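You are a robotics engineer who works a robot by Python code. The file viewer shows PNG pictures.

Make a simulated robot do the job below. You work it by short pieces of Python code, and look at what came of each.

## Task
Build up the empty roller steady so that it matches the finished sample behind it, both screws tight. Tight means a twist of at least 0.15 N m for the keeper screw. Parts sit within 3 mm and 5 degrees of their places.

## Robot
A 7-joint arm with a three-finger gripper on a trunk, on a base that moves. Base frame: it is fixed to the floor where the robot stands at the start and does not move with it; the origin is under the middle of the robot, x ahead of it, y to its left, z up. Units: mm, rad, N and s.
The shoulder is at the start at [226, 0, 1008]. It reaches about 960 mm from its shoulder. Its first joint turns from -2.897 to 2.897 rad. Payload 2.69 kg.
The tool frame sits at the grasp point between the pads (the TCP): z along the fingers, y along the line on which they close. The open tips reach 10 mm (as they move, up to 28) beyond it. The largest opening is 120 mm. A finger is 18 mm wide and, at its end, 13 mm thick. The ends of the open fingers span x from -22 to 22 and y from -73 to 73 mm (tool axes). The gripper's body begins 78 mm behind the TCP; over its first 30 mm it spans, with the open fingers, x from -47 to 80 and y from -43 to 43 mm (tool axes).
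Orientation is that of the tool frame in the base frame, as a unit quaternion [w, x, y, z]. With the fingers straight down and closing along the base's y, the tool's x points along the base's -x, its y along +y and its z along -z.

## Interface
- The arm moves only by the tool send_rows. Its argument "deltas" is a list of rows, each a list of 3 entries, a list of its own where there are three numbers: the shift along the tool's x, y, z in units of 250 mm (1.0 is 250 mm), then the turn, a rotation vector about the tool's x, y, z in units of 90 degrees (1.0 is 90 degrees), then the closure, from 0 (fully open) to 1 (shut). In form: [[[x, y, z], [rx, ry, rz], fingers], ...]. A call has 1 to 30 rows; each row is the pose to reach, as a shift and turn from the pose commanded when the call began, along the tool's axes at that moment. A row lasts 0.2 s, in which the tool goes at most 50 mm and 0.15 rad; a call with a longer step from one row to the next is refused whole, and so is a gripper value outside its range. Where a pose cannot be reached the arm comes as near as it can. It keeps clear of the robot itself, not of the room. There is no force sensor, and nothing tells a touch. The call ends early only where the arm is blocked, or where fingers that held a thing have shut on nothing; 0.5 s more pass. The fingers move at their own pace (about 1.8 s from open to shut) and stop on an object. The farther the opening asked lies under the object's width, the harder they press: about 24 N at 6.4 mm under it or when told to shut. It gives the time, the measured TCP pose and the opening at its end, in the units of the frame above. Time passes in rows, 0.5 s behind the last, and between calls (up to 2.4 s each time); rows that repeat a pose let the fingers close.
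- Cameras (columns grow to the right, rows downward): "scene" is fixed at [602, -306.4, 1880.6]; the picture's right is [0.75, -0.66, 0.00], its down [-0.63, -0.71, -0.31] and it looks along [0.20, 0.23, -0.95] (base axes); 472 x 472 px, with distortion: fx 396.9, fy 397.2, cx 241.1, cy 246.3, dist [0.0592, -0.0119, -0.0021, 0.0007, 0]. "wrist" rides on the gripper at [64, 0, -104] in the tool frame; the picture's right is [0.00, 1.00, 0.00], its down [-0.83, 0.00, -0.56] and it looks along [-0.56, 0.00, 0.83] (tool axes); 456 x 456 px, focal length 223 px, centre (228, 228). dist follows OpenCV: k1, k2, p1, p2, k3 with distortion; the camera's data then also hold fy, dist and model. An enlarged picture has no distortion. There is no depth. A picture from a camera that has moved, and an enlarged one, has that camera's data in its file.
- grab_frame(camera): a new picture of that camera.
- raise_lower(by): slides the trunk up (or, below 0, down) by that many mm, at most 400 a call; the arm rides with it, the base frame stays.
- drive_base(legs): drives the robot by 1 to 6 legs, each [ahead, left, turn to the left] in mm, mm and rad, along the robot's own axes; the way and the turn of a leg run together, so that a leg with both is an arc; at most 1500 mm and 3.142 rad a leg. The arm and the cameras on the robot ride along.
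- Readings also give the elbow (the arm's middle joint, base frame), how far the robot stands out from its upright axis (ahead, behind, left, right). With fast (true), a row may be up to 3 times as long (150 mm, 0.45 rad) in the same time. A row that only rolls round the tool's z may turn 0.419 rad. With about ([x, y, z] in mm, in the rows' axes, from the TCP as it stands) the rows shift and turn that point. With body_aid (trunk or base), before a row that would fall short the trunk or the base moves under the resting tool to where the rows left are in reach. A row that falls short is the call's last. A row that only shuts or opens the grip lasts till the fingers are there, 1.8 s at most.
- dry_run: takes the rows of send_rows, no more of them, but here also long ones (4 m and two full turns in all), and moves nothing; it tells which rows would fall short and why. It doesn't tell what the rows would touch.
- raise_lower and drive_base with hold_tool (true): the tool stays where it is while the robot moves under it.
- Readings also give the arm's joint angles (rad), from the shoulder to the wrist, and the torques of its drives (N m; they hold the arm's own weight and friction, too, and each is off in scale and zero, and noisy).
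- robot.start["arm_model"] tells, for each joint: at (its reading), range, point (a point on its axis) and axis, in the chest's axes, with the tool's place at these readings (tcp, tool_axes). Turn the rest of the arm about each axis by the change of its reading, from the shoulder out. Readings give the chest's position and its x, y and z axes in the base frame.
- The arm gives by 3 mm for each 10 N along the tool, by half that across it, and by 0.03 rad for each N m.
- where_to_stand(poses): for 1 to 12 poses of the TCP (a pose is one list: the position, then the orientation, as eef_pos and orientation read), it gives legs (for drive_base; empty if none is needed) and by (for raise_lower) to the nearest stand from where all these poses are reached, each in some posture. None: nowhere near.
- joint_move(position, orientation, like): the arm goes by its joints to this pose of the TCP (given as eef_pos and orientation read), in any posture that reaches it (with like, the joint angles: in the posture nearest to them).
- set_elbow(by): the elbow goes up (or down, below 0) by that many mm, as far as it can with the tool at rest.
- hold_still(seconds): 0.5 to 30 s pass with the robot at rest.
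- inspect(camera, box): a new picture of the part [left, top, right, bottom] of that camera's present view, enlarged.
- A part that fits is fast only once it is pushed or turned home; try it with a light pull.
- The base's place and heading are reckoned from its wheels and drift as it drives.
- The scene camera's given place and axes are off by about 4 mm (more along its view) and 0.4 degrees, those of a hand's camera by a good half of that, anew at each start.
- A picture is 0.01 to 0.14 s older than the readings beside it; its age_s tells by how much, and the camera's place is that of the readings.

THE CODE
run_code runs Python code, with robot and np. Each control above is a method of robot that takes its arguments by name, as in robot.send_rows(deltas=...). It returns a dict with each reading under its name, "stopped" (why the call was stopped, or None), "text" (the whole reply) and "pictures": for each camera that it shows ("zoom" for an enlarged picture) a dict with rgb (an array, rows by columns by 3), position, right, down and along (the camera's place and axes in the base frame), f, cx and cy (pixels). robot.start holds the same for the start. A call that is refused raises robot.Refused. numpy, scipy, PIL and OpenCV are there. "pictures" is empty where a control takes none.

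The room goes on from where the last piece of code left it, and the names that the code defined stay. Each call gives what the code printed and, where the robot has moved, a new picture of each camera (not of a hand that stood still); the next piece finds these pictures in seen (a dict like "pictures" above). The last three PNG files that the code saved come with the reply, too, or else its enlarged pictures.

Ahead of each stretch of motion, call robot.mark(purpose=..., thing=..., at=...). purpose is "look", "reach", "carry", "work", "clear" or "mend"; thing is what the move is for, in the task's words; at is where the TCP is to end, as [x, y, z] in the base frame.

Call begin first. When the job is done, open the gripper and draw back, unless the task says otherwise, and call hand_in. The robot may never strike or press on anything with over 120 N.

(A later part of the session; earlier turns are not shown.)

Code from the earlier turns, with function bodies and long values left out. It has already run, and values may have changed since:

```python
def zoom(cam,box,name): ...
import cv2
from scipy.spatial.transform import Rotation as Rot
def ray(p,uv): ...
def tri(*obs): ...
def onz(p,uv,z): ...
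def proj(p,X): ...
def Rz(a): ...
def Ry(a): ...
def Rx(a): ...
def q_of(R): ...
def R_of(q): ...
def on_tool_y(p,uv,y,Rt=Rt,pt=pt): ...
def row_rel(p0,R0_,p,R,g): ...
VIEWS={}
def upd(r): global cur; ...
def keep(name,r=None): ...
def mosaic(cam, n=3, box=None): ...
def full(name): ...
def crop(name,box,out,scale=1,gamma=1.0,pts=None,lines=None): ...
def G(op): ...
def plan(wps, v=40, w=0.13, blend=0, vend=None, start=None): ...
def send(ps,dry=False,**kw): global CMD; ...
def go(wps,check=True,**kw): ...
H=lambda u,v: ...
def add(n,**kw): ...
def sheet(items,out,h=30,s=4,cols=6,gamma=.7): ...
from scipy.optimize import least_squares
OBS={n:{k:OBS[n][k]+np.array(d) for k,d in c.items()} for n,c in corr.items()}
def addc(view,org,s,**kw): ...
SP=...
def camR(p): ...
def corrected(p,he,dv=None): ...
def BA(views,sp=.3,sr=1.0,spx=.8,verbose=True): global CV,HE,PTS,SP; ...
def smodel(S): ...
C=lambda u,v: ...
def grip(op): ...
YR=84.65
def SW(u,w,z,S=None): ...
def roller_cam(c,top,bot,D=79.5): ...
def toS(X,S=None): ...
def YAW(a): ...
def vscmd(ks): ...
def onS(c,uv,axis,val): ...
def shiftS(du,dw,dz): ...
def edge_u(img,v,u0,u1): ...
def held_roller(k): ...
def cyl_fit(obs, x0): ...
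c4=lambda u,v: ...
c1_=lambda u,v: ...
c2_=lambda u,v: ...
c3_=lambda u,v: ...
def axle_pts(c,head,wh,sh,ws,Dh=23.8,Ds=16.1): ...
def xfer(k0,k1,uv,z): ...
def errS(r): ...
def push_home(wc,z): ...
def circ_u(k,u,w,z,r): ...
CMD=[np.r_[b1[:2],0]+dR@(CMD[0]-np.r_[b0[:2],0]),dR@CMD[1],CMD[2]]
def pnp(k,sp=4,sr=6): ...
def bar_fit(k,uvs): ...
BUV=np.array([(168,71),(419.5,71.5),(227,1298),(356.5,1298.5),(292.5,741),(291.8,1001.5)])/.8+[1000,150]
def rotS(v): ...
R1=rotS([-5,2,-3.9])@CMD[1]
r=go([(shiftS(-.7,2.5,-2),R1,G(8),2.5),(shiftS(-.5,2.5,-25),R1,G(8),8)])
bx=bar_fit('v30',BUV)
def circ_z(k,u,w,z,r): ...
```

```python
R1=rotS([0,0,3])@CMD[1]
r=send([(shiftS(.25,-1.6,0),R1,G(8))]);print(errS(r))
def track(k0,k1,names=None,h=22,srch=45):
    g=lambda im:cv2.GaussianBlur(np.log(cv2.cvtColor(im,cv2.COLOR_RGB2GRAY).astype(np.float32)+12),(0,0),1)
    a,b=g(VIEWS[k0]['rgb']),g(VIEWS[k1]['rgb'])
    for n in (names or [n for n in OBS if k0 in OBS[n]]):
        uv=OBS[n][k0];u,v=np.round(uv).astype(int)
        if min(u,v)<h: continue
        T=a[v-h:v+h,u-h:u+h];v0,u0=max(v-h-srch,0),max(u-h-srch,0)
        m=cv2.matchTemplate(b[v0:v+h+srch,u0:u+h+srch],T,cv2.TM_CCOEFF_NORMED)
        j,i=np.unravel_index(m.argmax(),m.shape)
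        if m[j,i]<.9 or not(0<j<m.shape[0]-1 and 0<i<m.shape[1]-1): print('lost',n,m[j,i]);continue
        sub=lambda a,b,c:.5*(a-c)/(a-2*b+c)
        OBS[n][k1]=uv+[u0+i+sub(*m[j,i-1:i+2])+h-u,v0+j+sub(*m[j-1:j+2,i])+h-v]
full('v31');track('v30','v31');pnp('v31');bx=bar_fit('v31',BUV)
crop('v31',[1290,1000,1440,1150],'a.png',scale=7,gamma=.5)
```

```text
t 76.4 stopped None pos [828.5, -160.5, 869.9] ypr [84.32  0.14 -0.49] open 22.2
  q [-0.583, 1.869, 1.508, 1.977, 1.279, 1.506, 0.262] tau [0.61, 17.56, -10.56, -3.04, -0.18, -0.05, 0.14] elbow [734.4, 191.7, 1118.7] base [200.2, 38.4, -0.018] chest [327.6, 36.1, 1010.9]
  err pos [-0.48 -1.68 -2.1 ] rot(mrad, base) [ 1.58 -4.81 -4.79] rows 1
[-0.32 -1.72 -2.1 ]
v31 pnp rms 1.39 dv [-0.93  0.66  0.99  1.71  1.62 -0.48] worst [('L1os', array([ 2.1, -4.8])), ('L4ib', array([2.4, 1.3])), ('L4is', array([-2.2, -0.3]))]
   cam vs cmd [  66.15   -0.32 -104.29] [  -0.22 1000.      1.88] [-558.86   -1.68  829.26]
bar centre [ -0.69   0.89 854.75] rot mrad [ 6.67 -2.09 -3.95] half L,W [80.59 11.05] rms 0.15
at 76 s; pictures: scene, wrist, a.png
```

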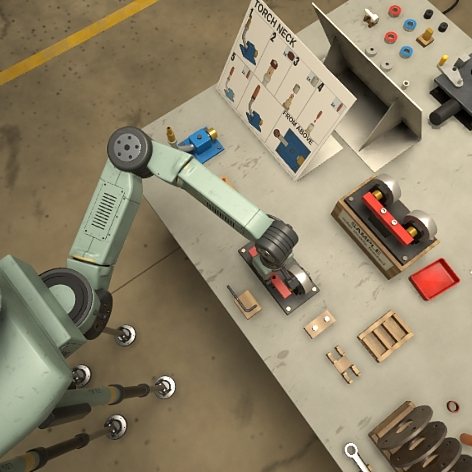

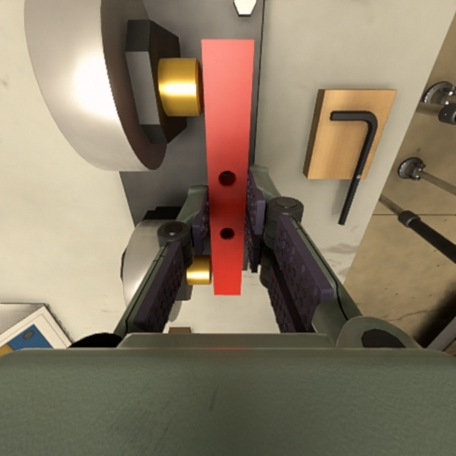

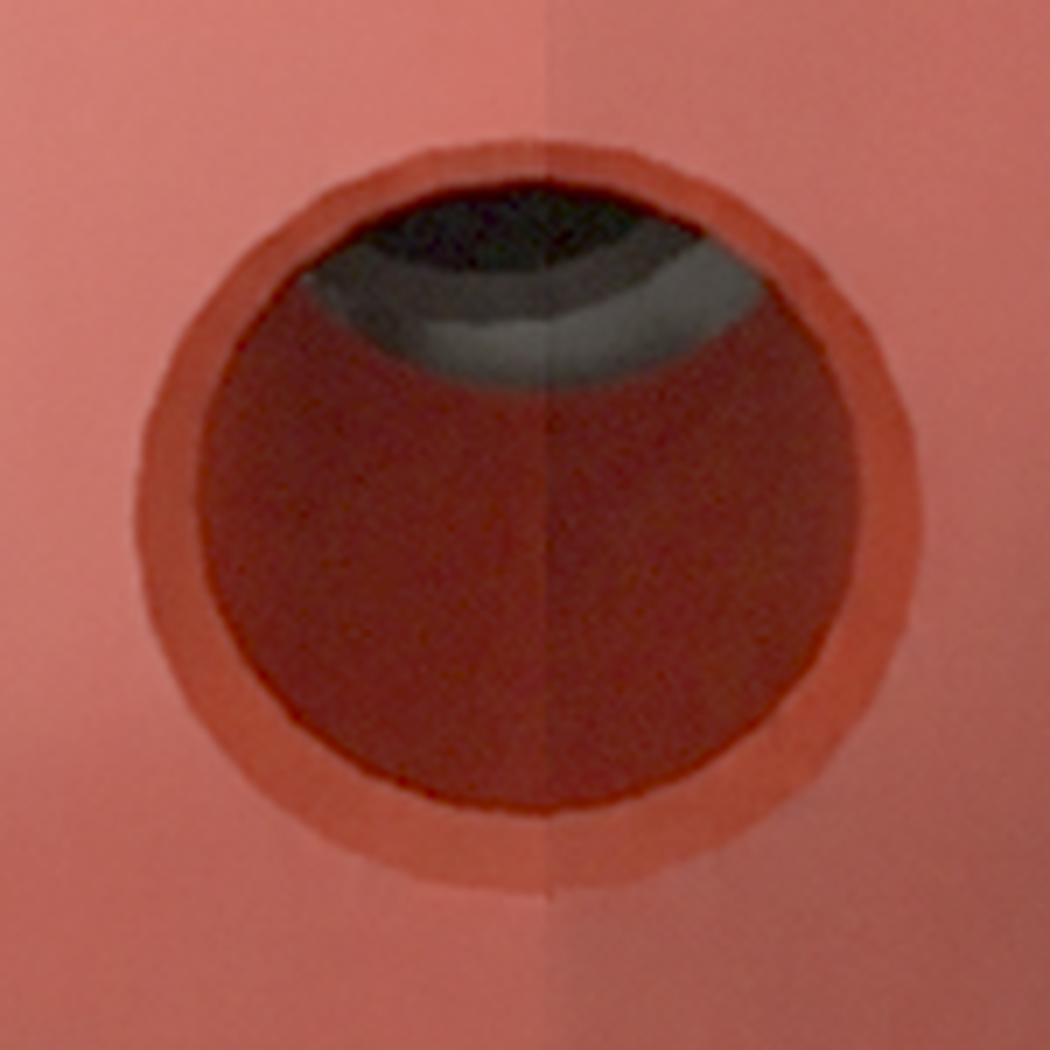

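```python
r=send([(shiftS(.8,-.9,0),R1,G(8)),(shiftS(.8,-.9,-.6),R1,G(8)),(shiftS(.8,-.9,-2.2),R1,G(8))]);print(errS(r))
full('v32');track('v30','v32');pnp('v32');bx=bar_fit('v32',BUV)
crop('v32',[1290,1000,1440,1150],'a.png',scale=7,gamma=.5)
```

```text
t 77.4 stopped None pos [829.5, -159.5, 868.9] ypr [84.32  0.22 -0.42] open 22.2
  q [-0.583, 1.866, 1.511, 1.974, 1.283, 1.503, 0.264] tau [0.76, 17.47, -10.0, -2.43, -0.1, -0.19, 0.16] elbow [735.4, 192.2, 1116.6] base [200.2, 38.4, -0.018] chest [327.5, 36.2, 1010.9]
  err pos [-0.19  0.29 -0.9 ] rot(mrad, base) [ 0.24 -3.33 -4.8 ] rows 3
[-0.22  0.27 -0.9 ]
v32 pnp rms 1.4 dv [-0.86  0.87 -0.09  1.49  1.53  2.56] worst [('L1os', array([ 2.2, -5. ])), ('L4is', array([-3.1, -0.6])), ('L4ib', array([2. , 1.6]))]
   cam vs cmd [  65.25   -0.81 -104.8 ] [  -0.46 1000.      1.34] [-557.09   -1.37  830.45]
bar centre [  0.55   0.63 852.92] rot mrad [ 4.53 -1.56 -4.2 ] half L,W [80.59 11.05] rms 0.15
at 77 s; pictures: scene, wrist, a.png
```

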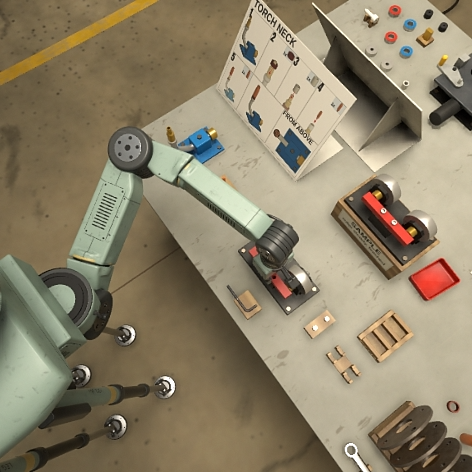

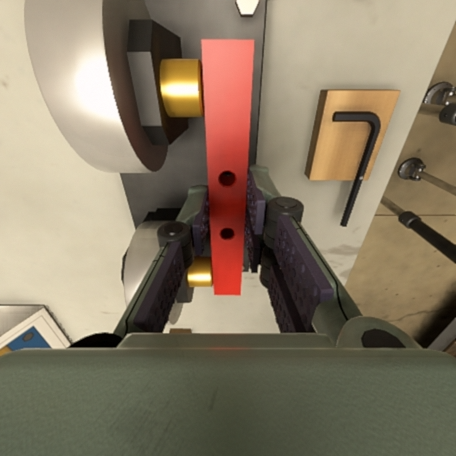

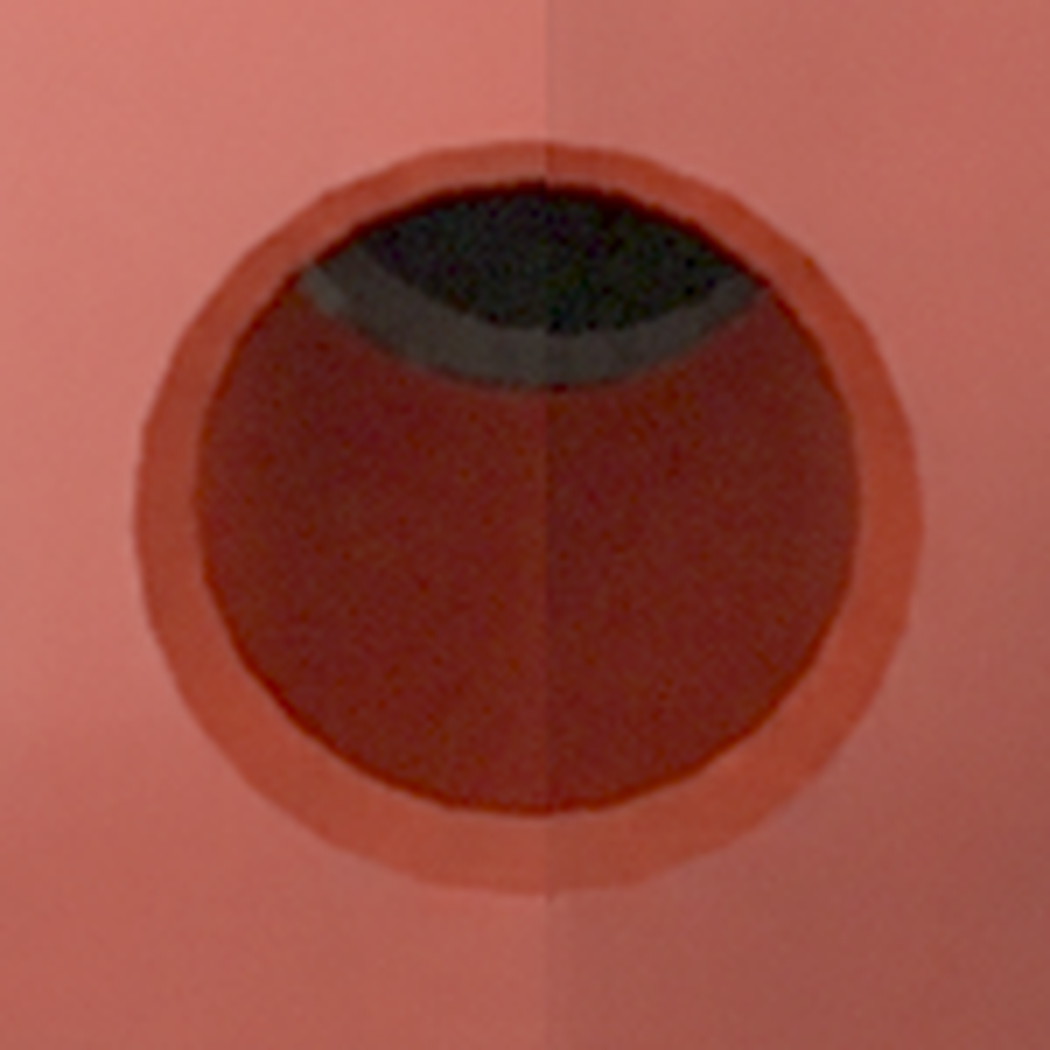

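```python
robot.mark(purpose='clear',thing='keeper',at=list(map(float,CMD[0])))
p=shiftS(-.3,-.3,-.6)
r=send([(p,R1,G(8)),(p,R1,G(34))]);print(errS(r))
full('v33');track('v30','v33');pnp('v33')
crop('v33',[1150,950,1600,1500],'a.png',scale=2.2,gamma=.5)
crop('v22',[420,1220,860,1740],'b.png',scale=2.5,gamma=.8)
crop('v9',[1950,1480,2400,1780],'c.png',scale=3,gamma=.8)
```

```text
t 78.1 stopped None pos [829.4, -161.1, 867.8] ypr [84.32  0.22 -0.42] open 33.8
  q [-0.579, 1.864, 1.513, 1.976, 1.285, 1.501, 0.26] tau [0.39, 16.51, -8.56, -2.75, -0.12, 0.01, 0.14] elbow [734.9, 190.4, 1116.7] base [200.2, 38.4, -0.018] chest [327.3, 36.2, 1010.9]
  err pos [ 0.03 -1.04 -1.4 ] rot(mrad, base) [ 0.24 -3.33 -4.8 ] rows 2
[ 0.13 -1.03 -1.4 ]
v33 pnp rms 2.44 dv [-1.71  0.72  0.98  1.8   2.83  0.49] worst [('R1os', array([-10.1,   0.2])), ('L1os', array([ 2.4, -6. ])), ('L4is', array([-2.8, -0.5]))]
   cam vs cmd [  66.13   -0.41 -104.54] [   0.26 1000.      2.2 ] [-556.75   -1.69  830.68]
at 78 s; pictures: scene, wrist, a.png, b.png, c.png
```

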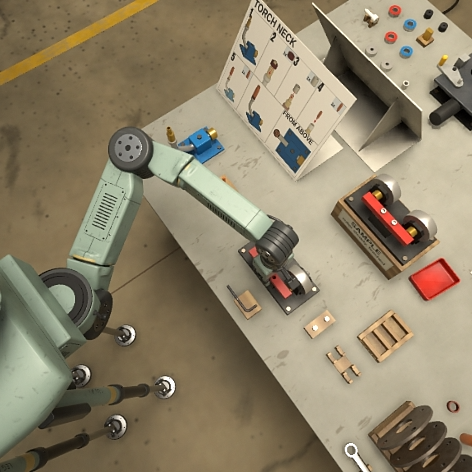

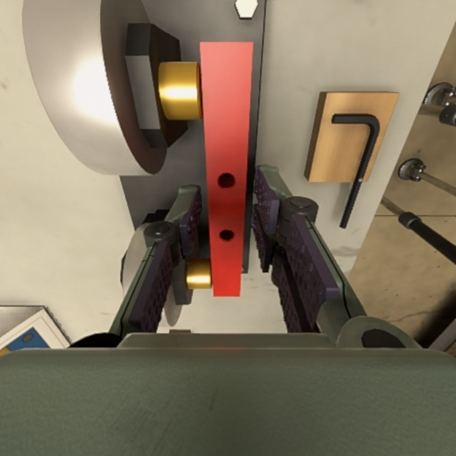

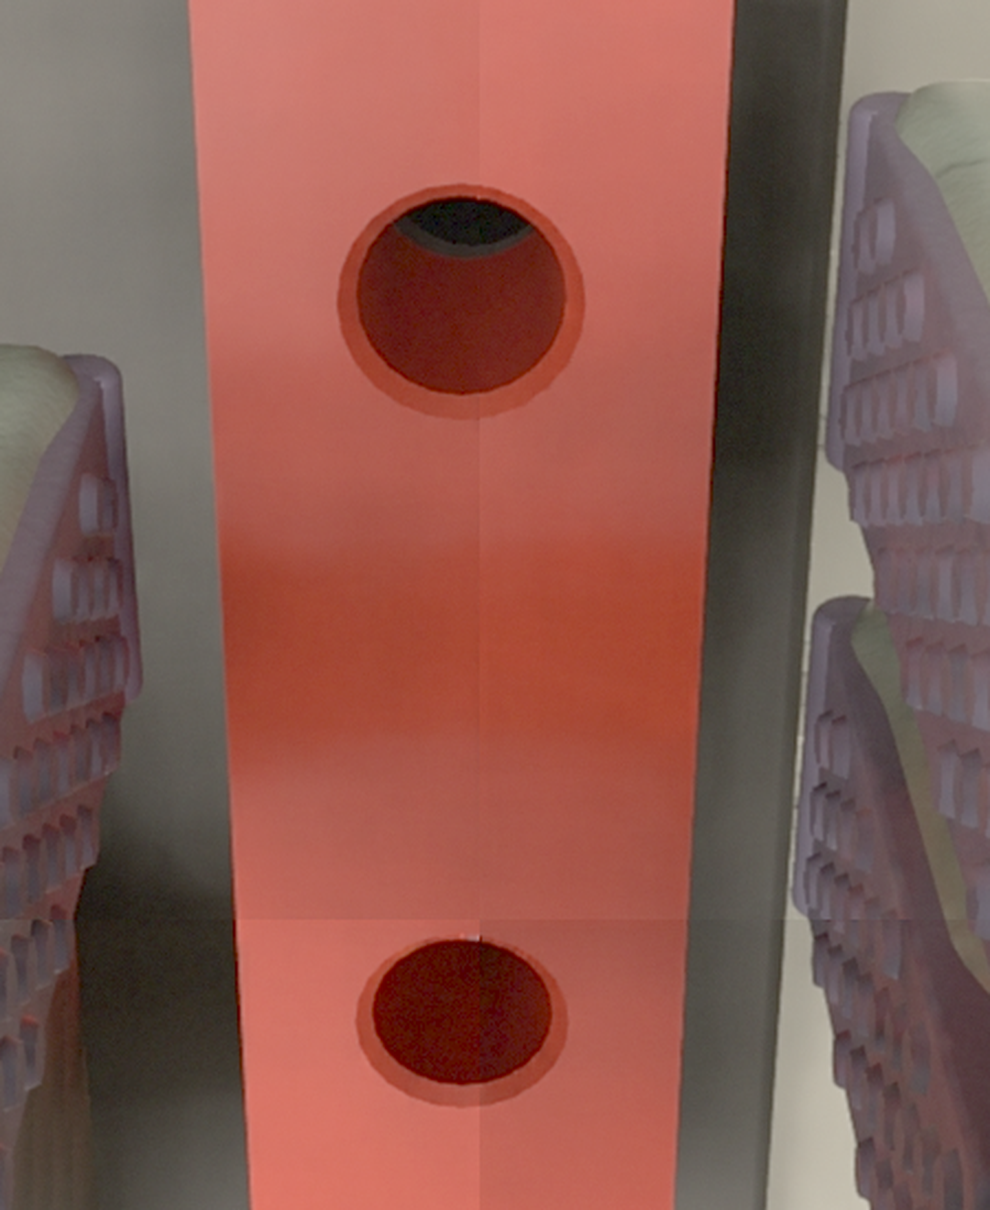

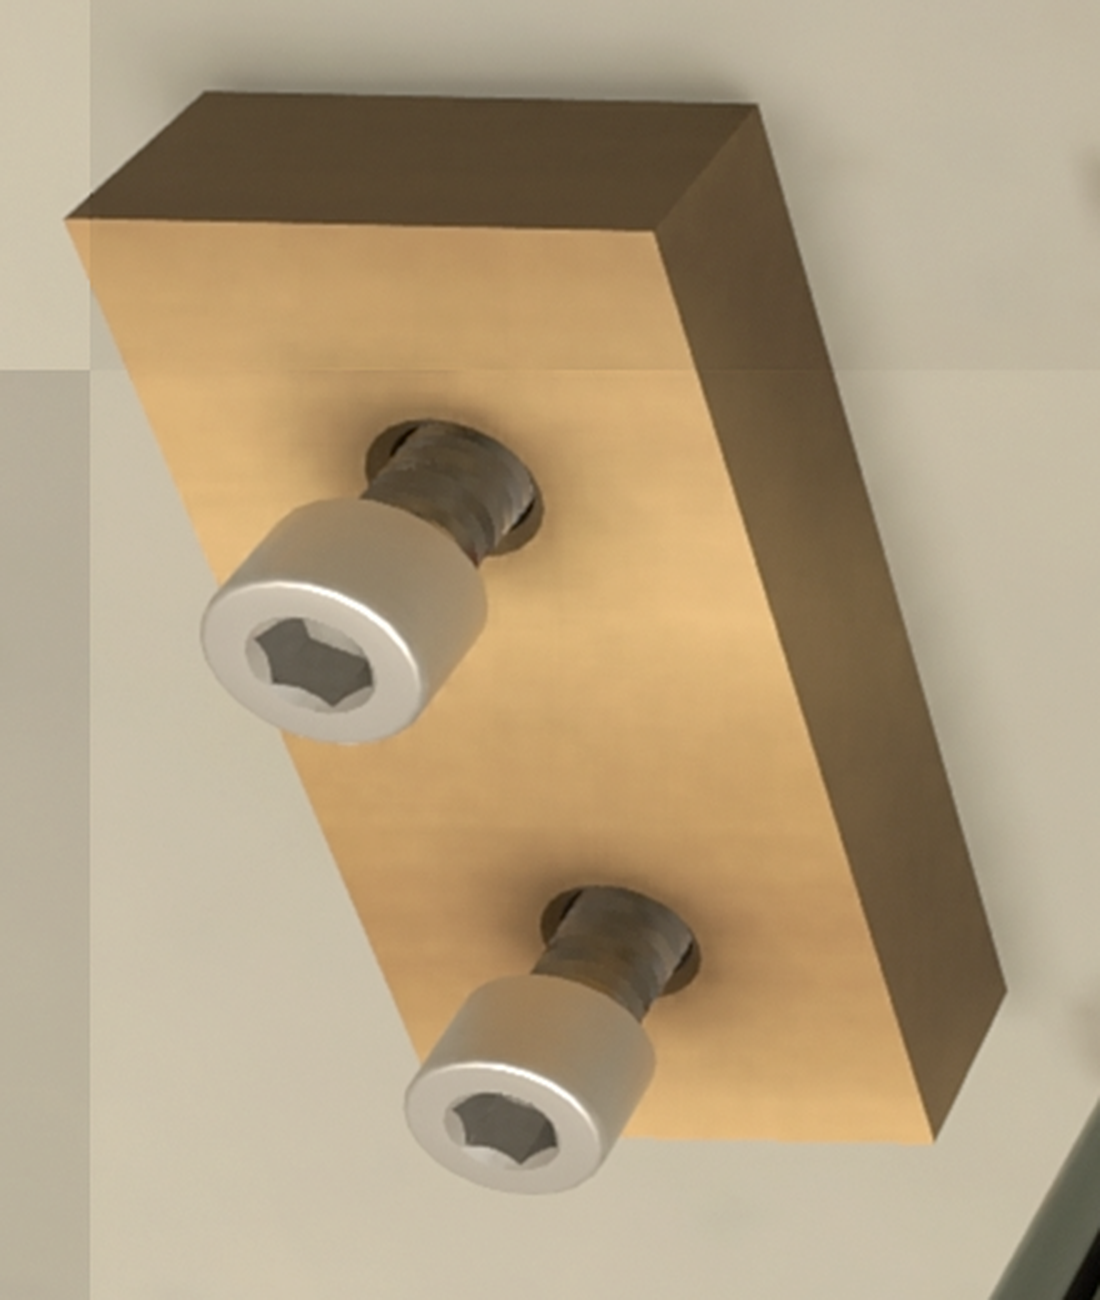

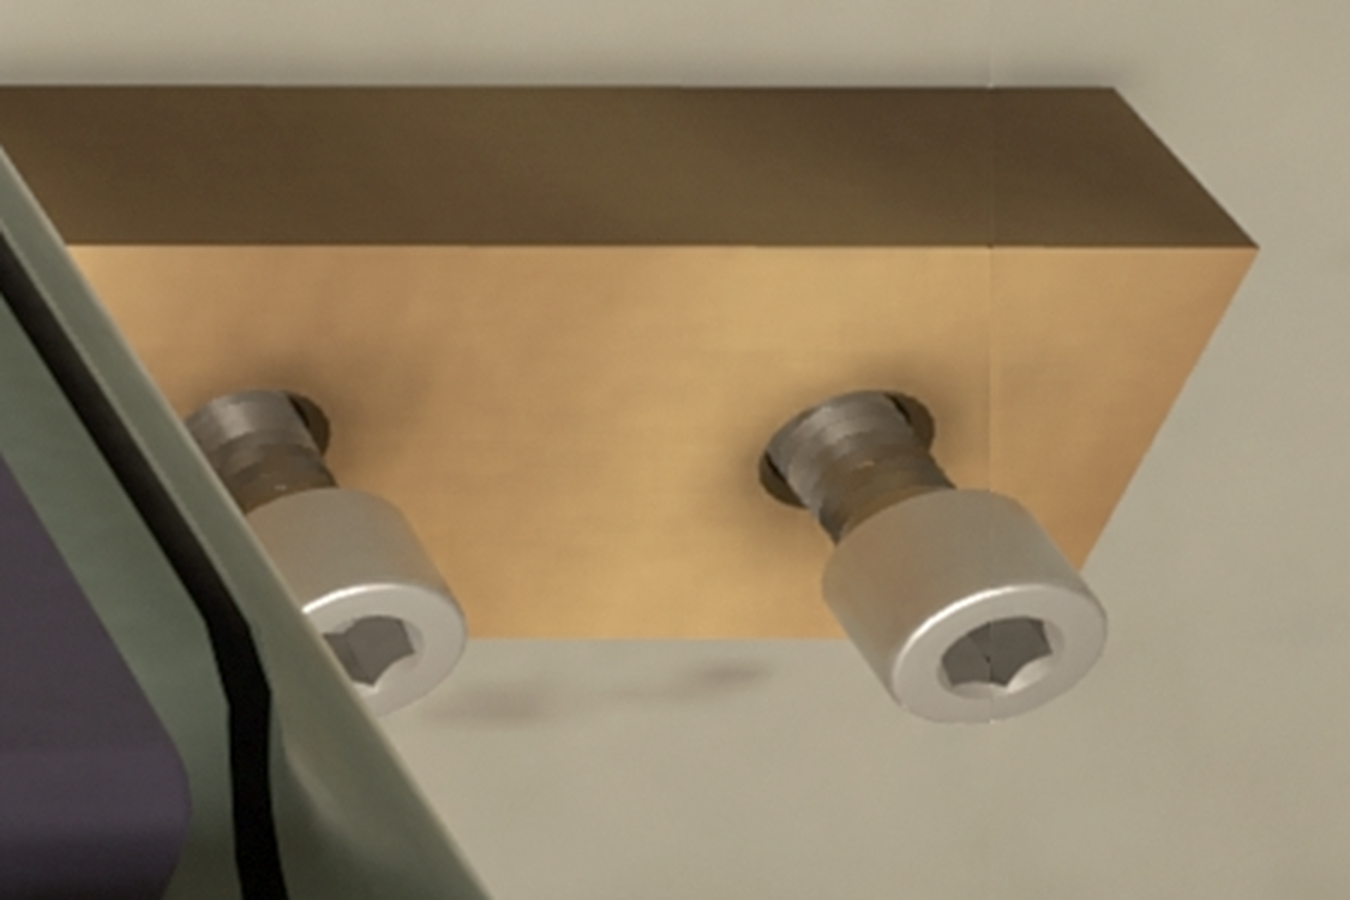

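```python
s1,e1=tri((CV['v22'],(420+311/2.5,1220+665/2.5)),(CV['v2'],OBS['screw1']['v2']),(CV['v1'],OBS['screw1']['v1']))
s2,e2=tri((CV['v22'],(420+502/2.5,1220+1130/2.5)),(CV['v2'],H(607,413.5)))
print(toS(s1),e1,toS(s2),e2,toS(PTS['sbNR']))
addc('v22',(420,1220),2.5,sbNL=(654,231));PTS['sbNL']=onz(CV['v22'],OBS['sbNL']['v22'],PTS['sbNR'][2])
print('table',onS(CV['v22'],(420+758/2.5,1220+104/2.5),0,toS(PTS['sbNL'])[0]))
PTS['screw2']=s2
pS=s1+[0,0,21.8]
robot.mark(purpose='reach',thing='keeper screw',at=list(map(float,pS)))
r=go([(shiftS(0,0,32),YAW(YR),G(34),18),(SW(-12,-60,925),YAW(105),G(32)),(s1+[0,0,75],YAW(145),G(30)),(pS,YAW(150),G(30),18)],blend=20,w=.145)
full('v34');crop('v34',[0,0,2736,2280],'b.png',scale=.5,gamma=.7);crop('v34',[1050,850,1750,1550],'a.png',scale=1.8,gamma=.7)
```

```text
[  12.18 -184.69  814.48] [0.09, 0.03, 0.09] [  52.12 -184.83  814.38] [0.1, 0.1] [  -7.59 -202.65  795.71]
table [  -7.23 -167.07  779.85]
t 81.4 stopped None pos [824.0, -345.2, 835.7] ypr [149.87   0.41  -0.23] open 30.7
  q [-0.044, 1.864, 1.702, 1.595, 1.288, 1.44, -1.004] tau [-0.44, 20.03, -8.87, -2.38, 0.0, -0.19, 0.14] elbow [772.1, 9.5, 1105.9] base [200.2, 38.4, -0.018] chest [325.9, 36.7, 1009.2]
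  err pos [-1.57 -1.45 -0.58] rot(mrad, base) [-0.13 -2.24 -2.24] rows 14
at 81 s; pictures: scene, wrist, b.png, a.png
```

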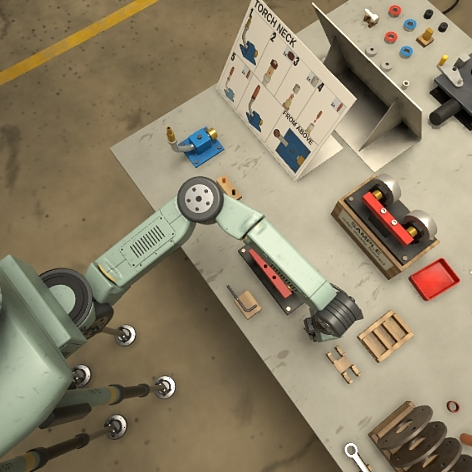

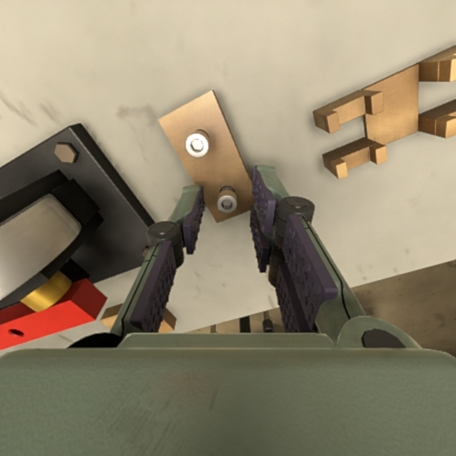

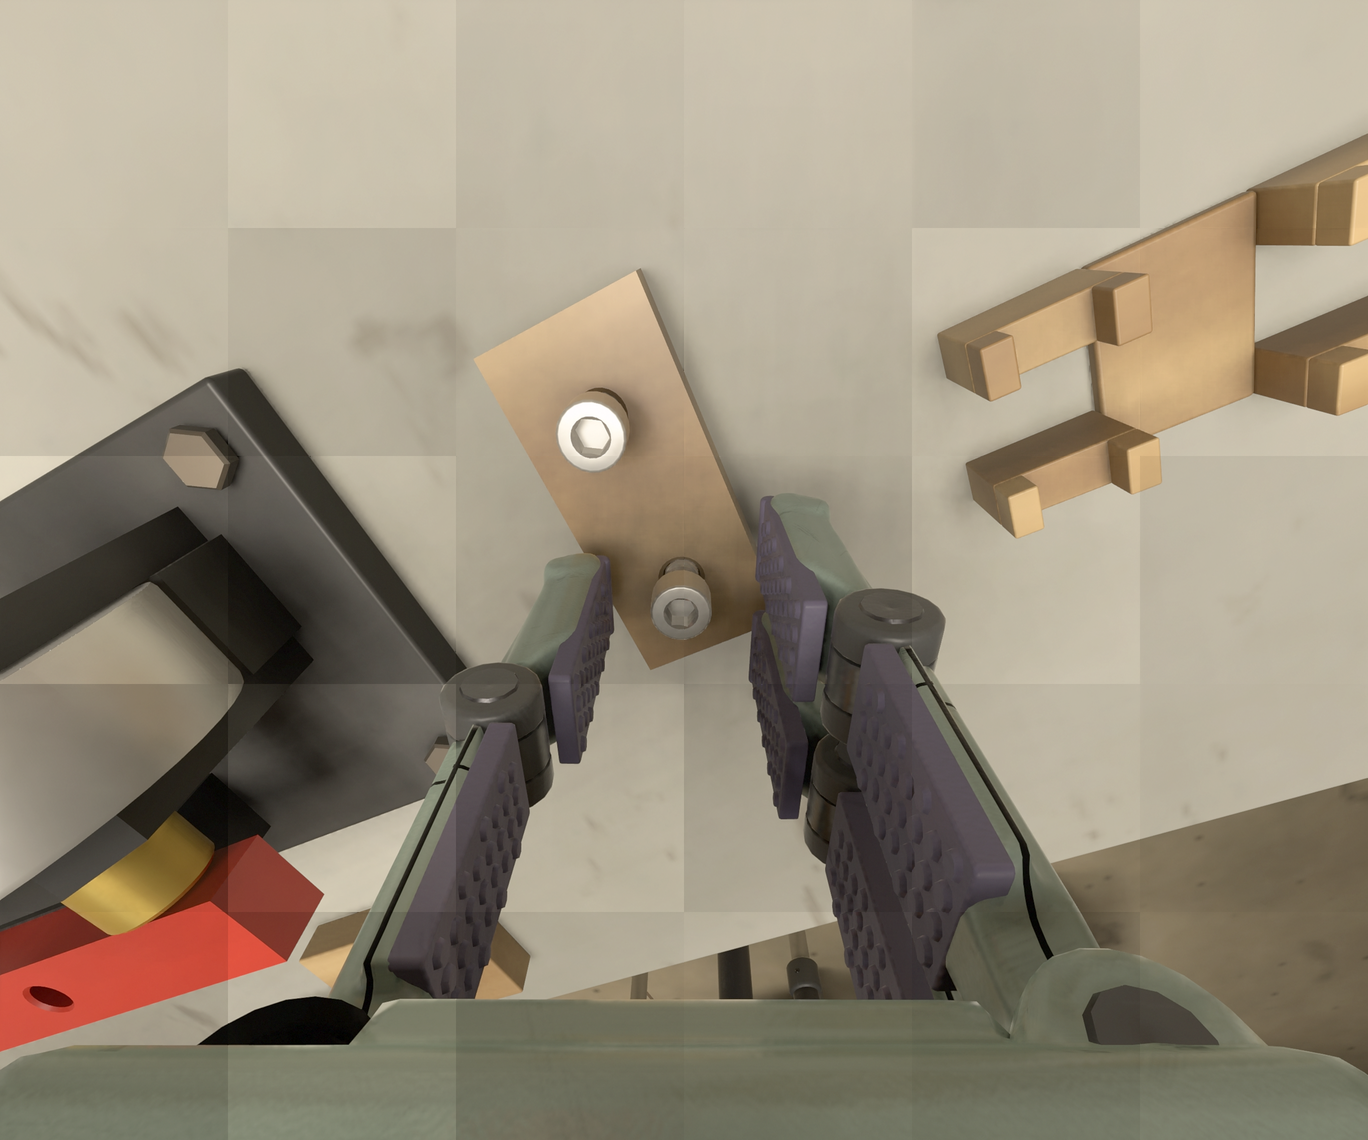

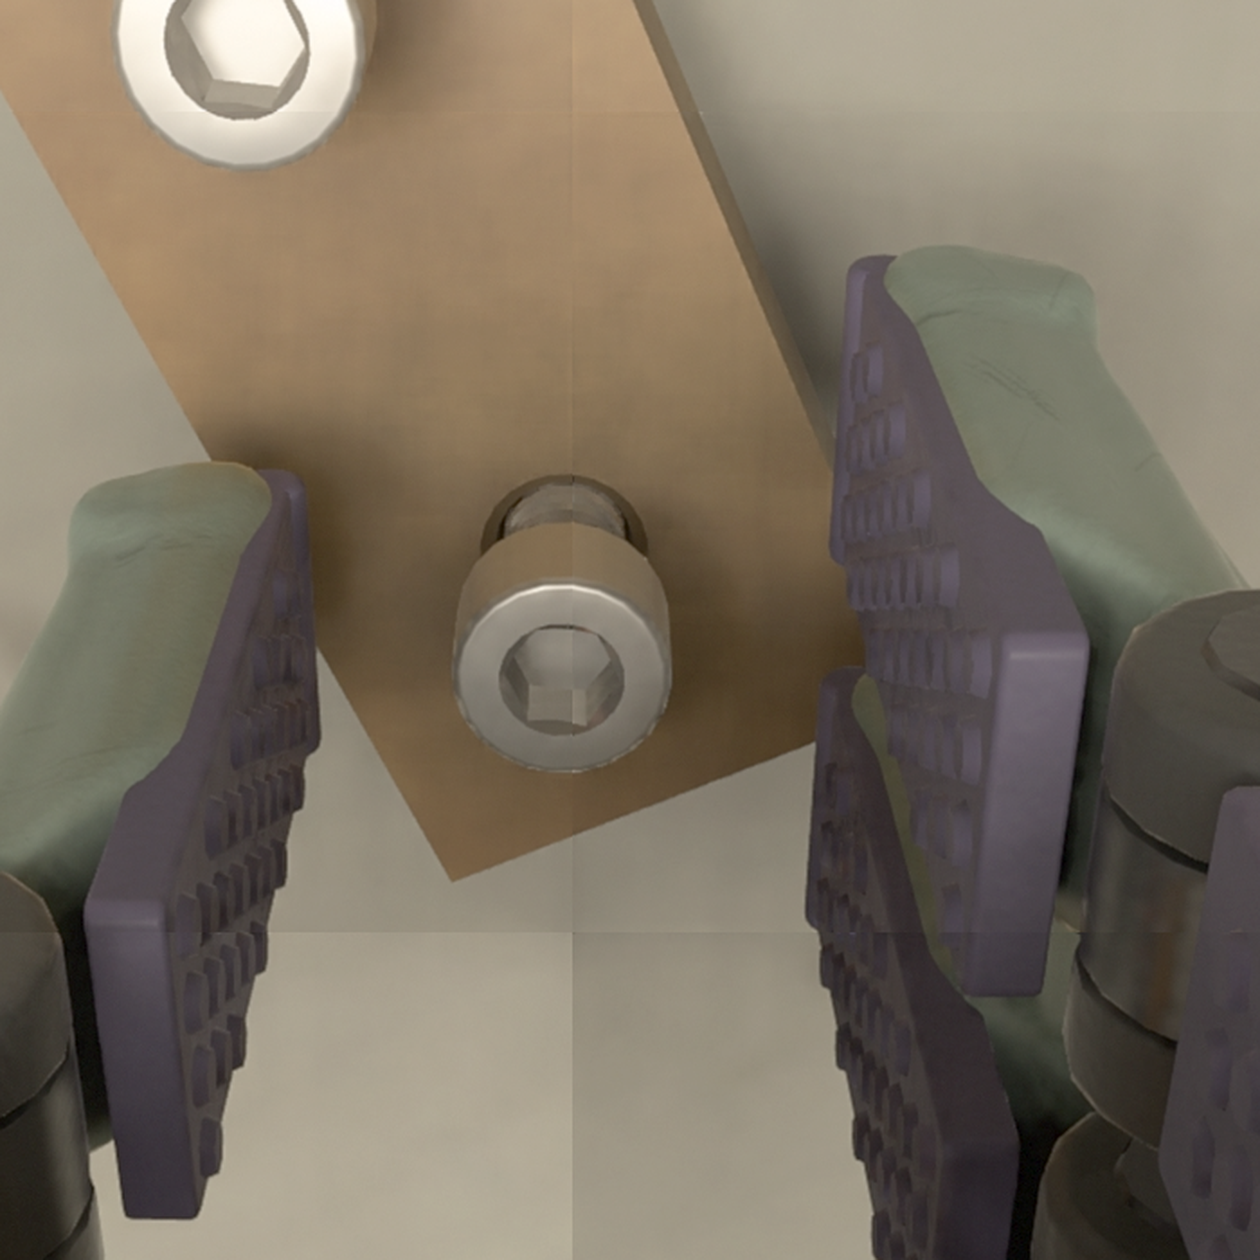

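```python
addc('v34',(1050,850),1.8,screw1=(561.5,679),sbNL=(452,882))
add('screw2',v34=(591,437.5));add('sbFL',v34=(474,358));add('sbFR',v34=(636,269));add('boltFR',v34=(194,460));add('A_tl',v34=(998,366));add('A_hl',v34=(1025,508));add('A_tr',v34=(1133,309));add('A_hr',v34=(1146,464))
pnp('v34')
TH=np.radians(33.9)
RCT=np.array([[0,1,0],[-np.cos(TH),0,-np.sin(TH)],[-np.sin(TH),0,np.cos(TH)]]).T  # camera axes in tool
PCT=np.array([65.4,0.15,-104.0])   # camera in tool: tips at z=28
def tool_of(k):
    R=camR(CV[k])@RCT.T;return CV[k]['position']-R@PCT,R
def in_tool(k,X):
    p,R=tool_of(k);return R.T@(np.array(X)-p)
print(in_tool('v34',PTS['screw1']),tool_of('v34')[0]-CMD[0],tool_of('v34')[1][:,2]*1000)
```

```text
v34 pnp rms 2.6 dv [ 0.    1.81 -0.28 12.8   0.05  0.21] worst [('sbNL', array([ 0.4, -5.8])), ('A_hl', array([4.2, 3.8])), ('A_tl', array([4.6, 2. ]))]
   cam vs cmd [  65.39    0.79 -106.05] [   1.79 1000.      1.39] [-547.14   -0.18  837.04]
[-1.74 -0.35 23.48] [ 0.83 -1.19  1.23] [  17.72   -5.14 -999.83]
at 81 s; pictures: none, as the robot has not moved
```

```python
def shiftT(x,y,z): return CMD[0]+CMD[1]@np.array([x,y,z],float)
pS=shiftT(-1.9,-.7,2.0)
r=send([(pS,CMD[1],G(30)),(pS,CMD[1],G(0))]);print(errS(r))
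full('v35');crop('v35',[1050,850,1750,1550],'a.png',scale=1.8,gamma=.7)
```

```text
t 82.2 stopped None pos [825.6, -343.0, 833.1] ypr [149.87   0.41  -0.23] open 11.5
  q [-0.052, 1.862, 1.703, 1.604, 1.292, 1.436, -1.005] tau [0.27, 19.86, -9.09, -2.62, -0.09, -0.08, 0.18] elbow [774.9, 13.9, 1107.6] base [200.2, 38.4, -0.018] chest [325.9, 36.6, 1009.1]
  err pos [ 1.32 -0.8  -1.17] rot(mrad, base) [-0.13 -2.24 -2.24] rows 2
[ 1.39 -0.68 -1.17]
at 82 s; pictures: scene, wrist, a.png
```

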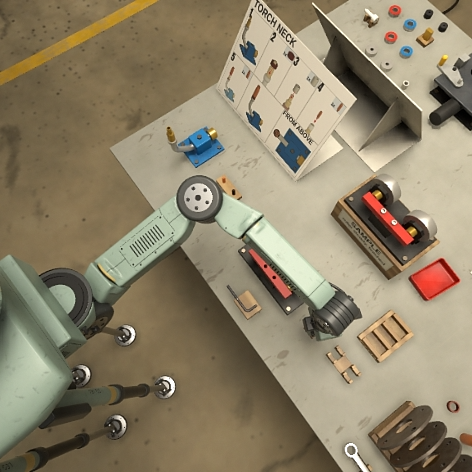

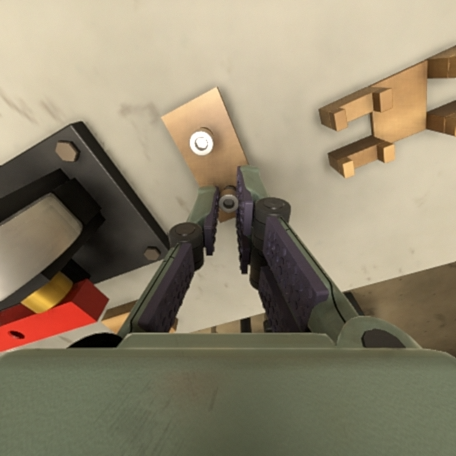

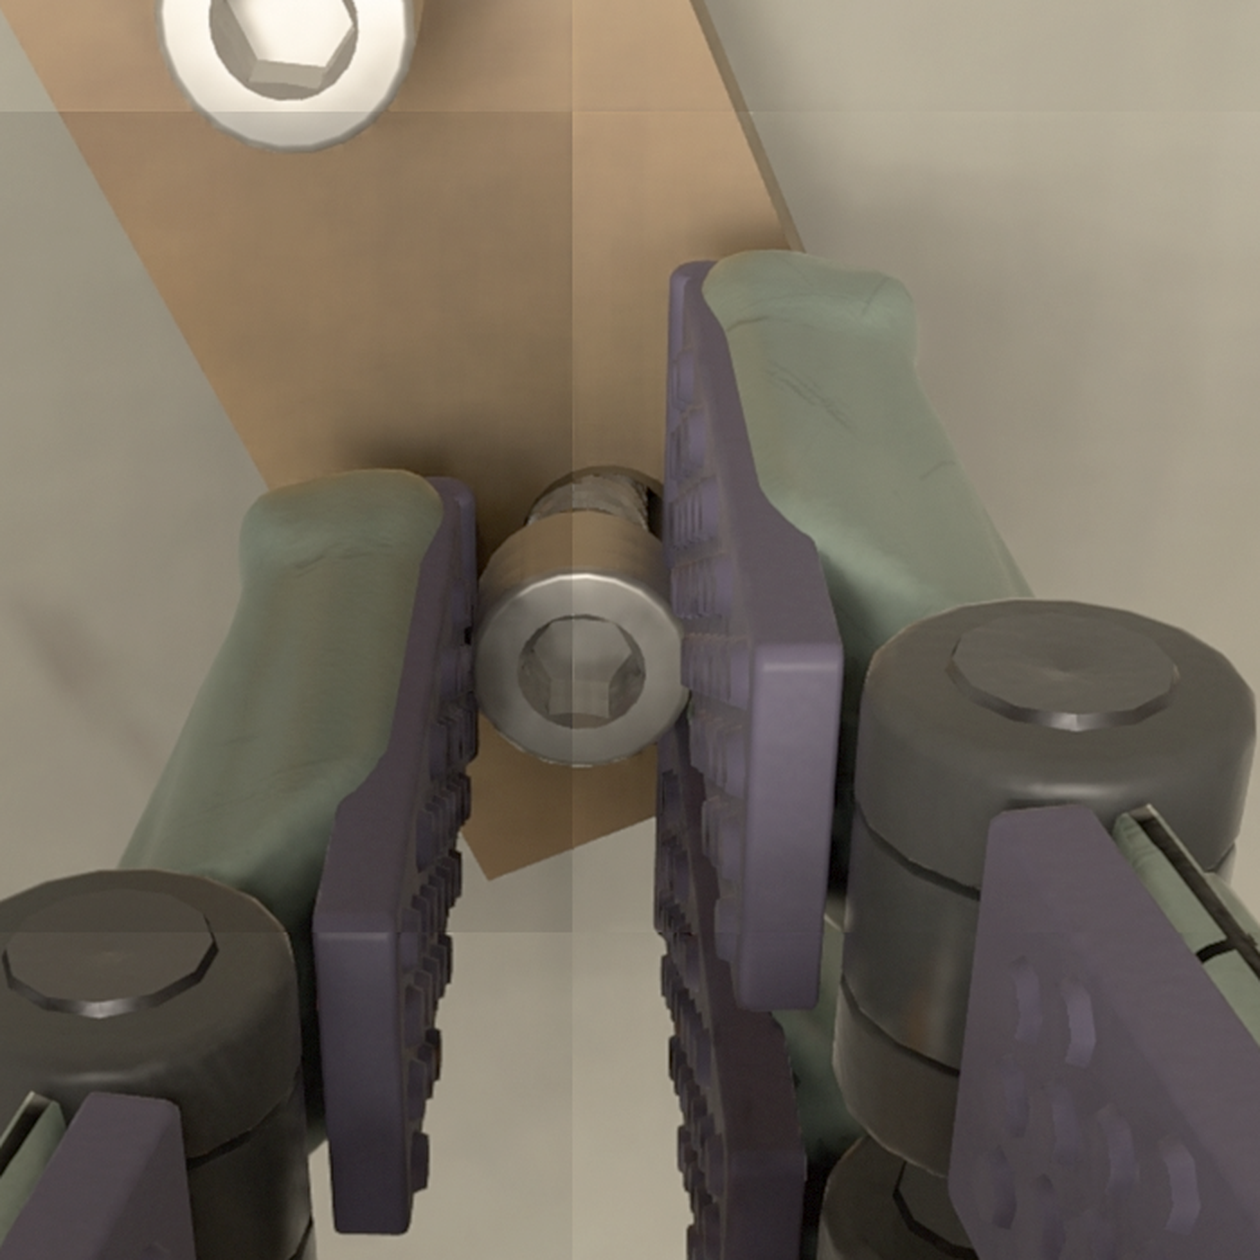

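```python
pHL=SW(.2,SP['s']+.2,913)
robot.mark(purpose='carry',thing='keeper screw',at=list(map(float,SW(.2,SP['s']+.2,890))))
Y0=215
r=go([(CMD[0]+[0,0,30],YAW(150),G(0),14),(SW(-8,-130,930),YAW(170),G(0)),(SW(-2,12,932),YAW(Y0),G(0)),(pHL,YAW(Y0),G(0),14)],blend=12,w=.145)
full('v36');crop('v36',[0,0,2736,2280],'b.png',scale=.5,gamma=.6);crop('v36',[1000,800,1750,1550],'a.png',scale=1.8,gamma=.7)
print(r['text'])
```

```text
t 85.2 stopped None pos [832.4, -140.0, 912.8] ypr [-145.31    0.11    0.03] open 11.3
  q [-0.634, 1.892, 1.415, 1.948, 1.216, 1.592, -1.965] tau [-0.24, 16.22, -8.41, -3.02, 0.02, -0.17, 0.14] elbow [723.7, 203.2, 1127.4] base [200.2, 38.4, -0.018] chest [326.0, 36.6, 1009.6]
  err pos [-0.17 -0.32 -0.2 ] rot(mrad, base) [ 0.62  4.09 -5.33] rows 13
time: 85.2
eef_pos: [832.4, -140.0, 912.8]
orientation: [0.0, 0.954, 0.298, 0.001]
opening: 11.3
joint angles: [-0.634, 1.892, 1.415, 1.948, 1.216, 1.592, -1.965]
joint torques: [-0.24, 16.22, -8.41, -3.02, 0.02, -0.17, 0.14]
elbow: [723.7, 203.2, 1127.4]
joints allow a turn about the tool's z of: [5.061, -1.047]
trunk travel left (down, up): [-586.0, 27.0]
robot x, y, heading: [200.2, 38.4, -0.018]
stands out: [712.0, 306.0, 306.0, 306.0]
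chest position: [326.0, 36.6, 1009.6]
chest axes: [[0.9999, -0.0153, 0.0], [0.0153, 0.9999, 0.0], [0.0, 0.0, 1.0]]
at 85 s; pictures: scene, wrist, b.png, a.png
```

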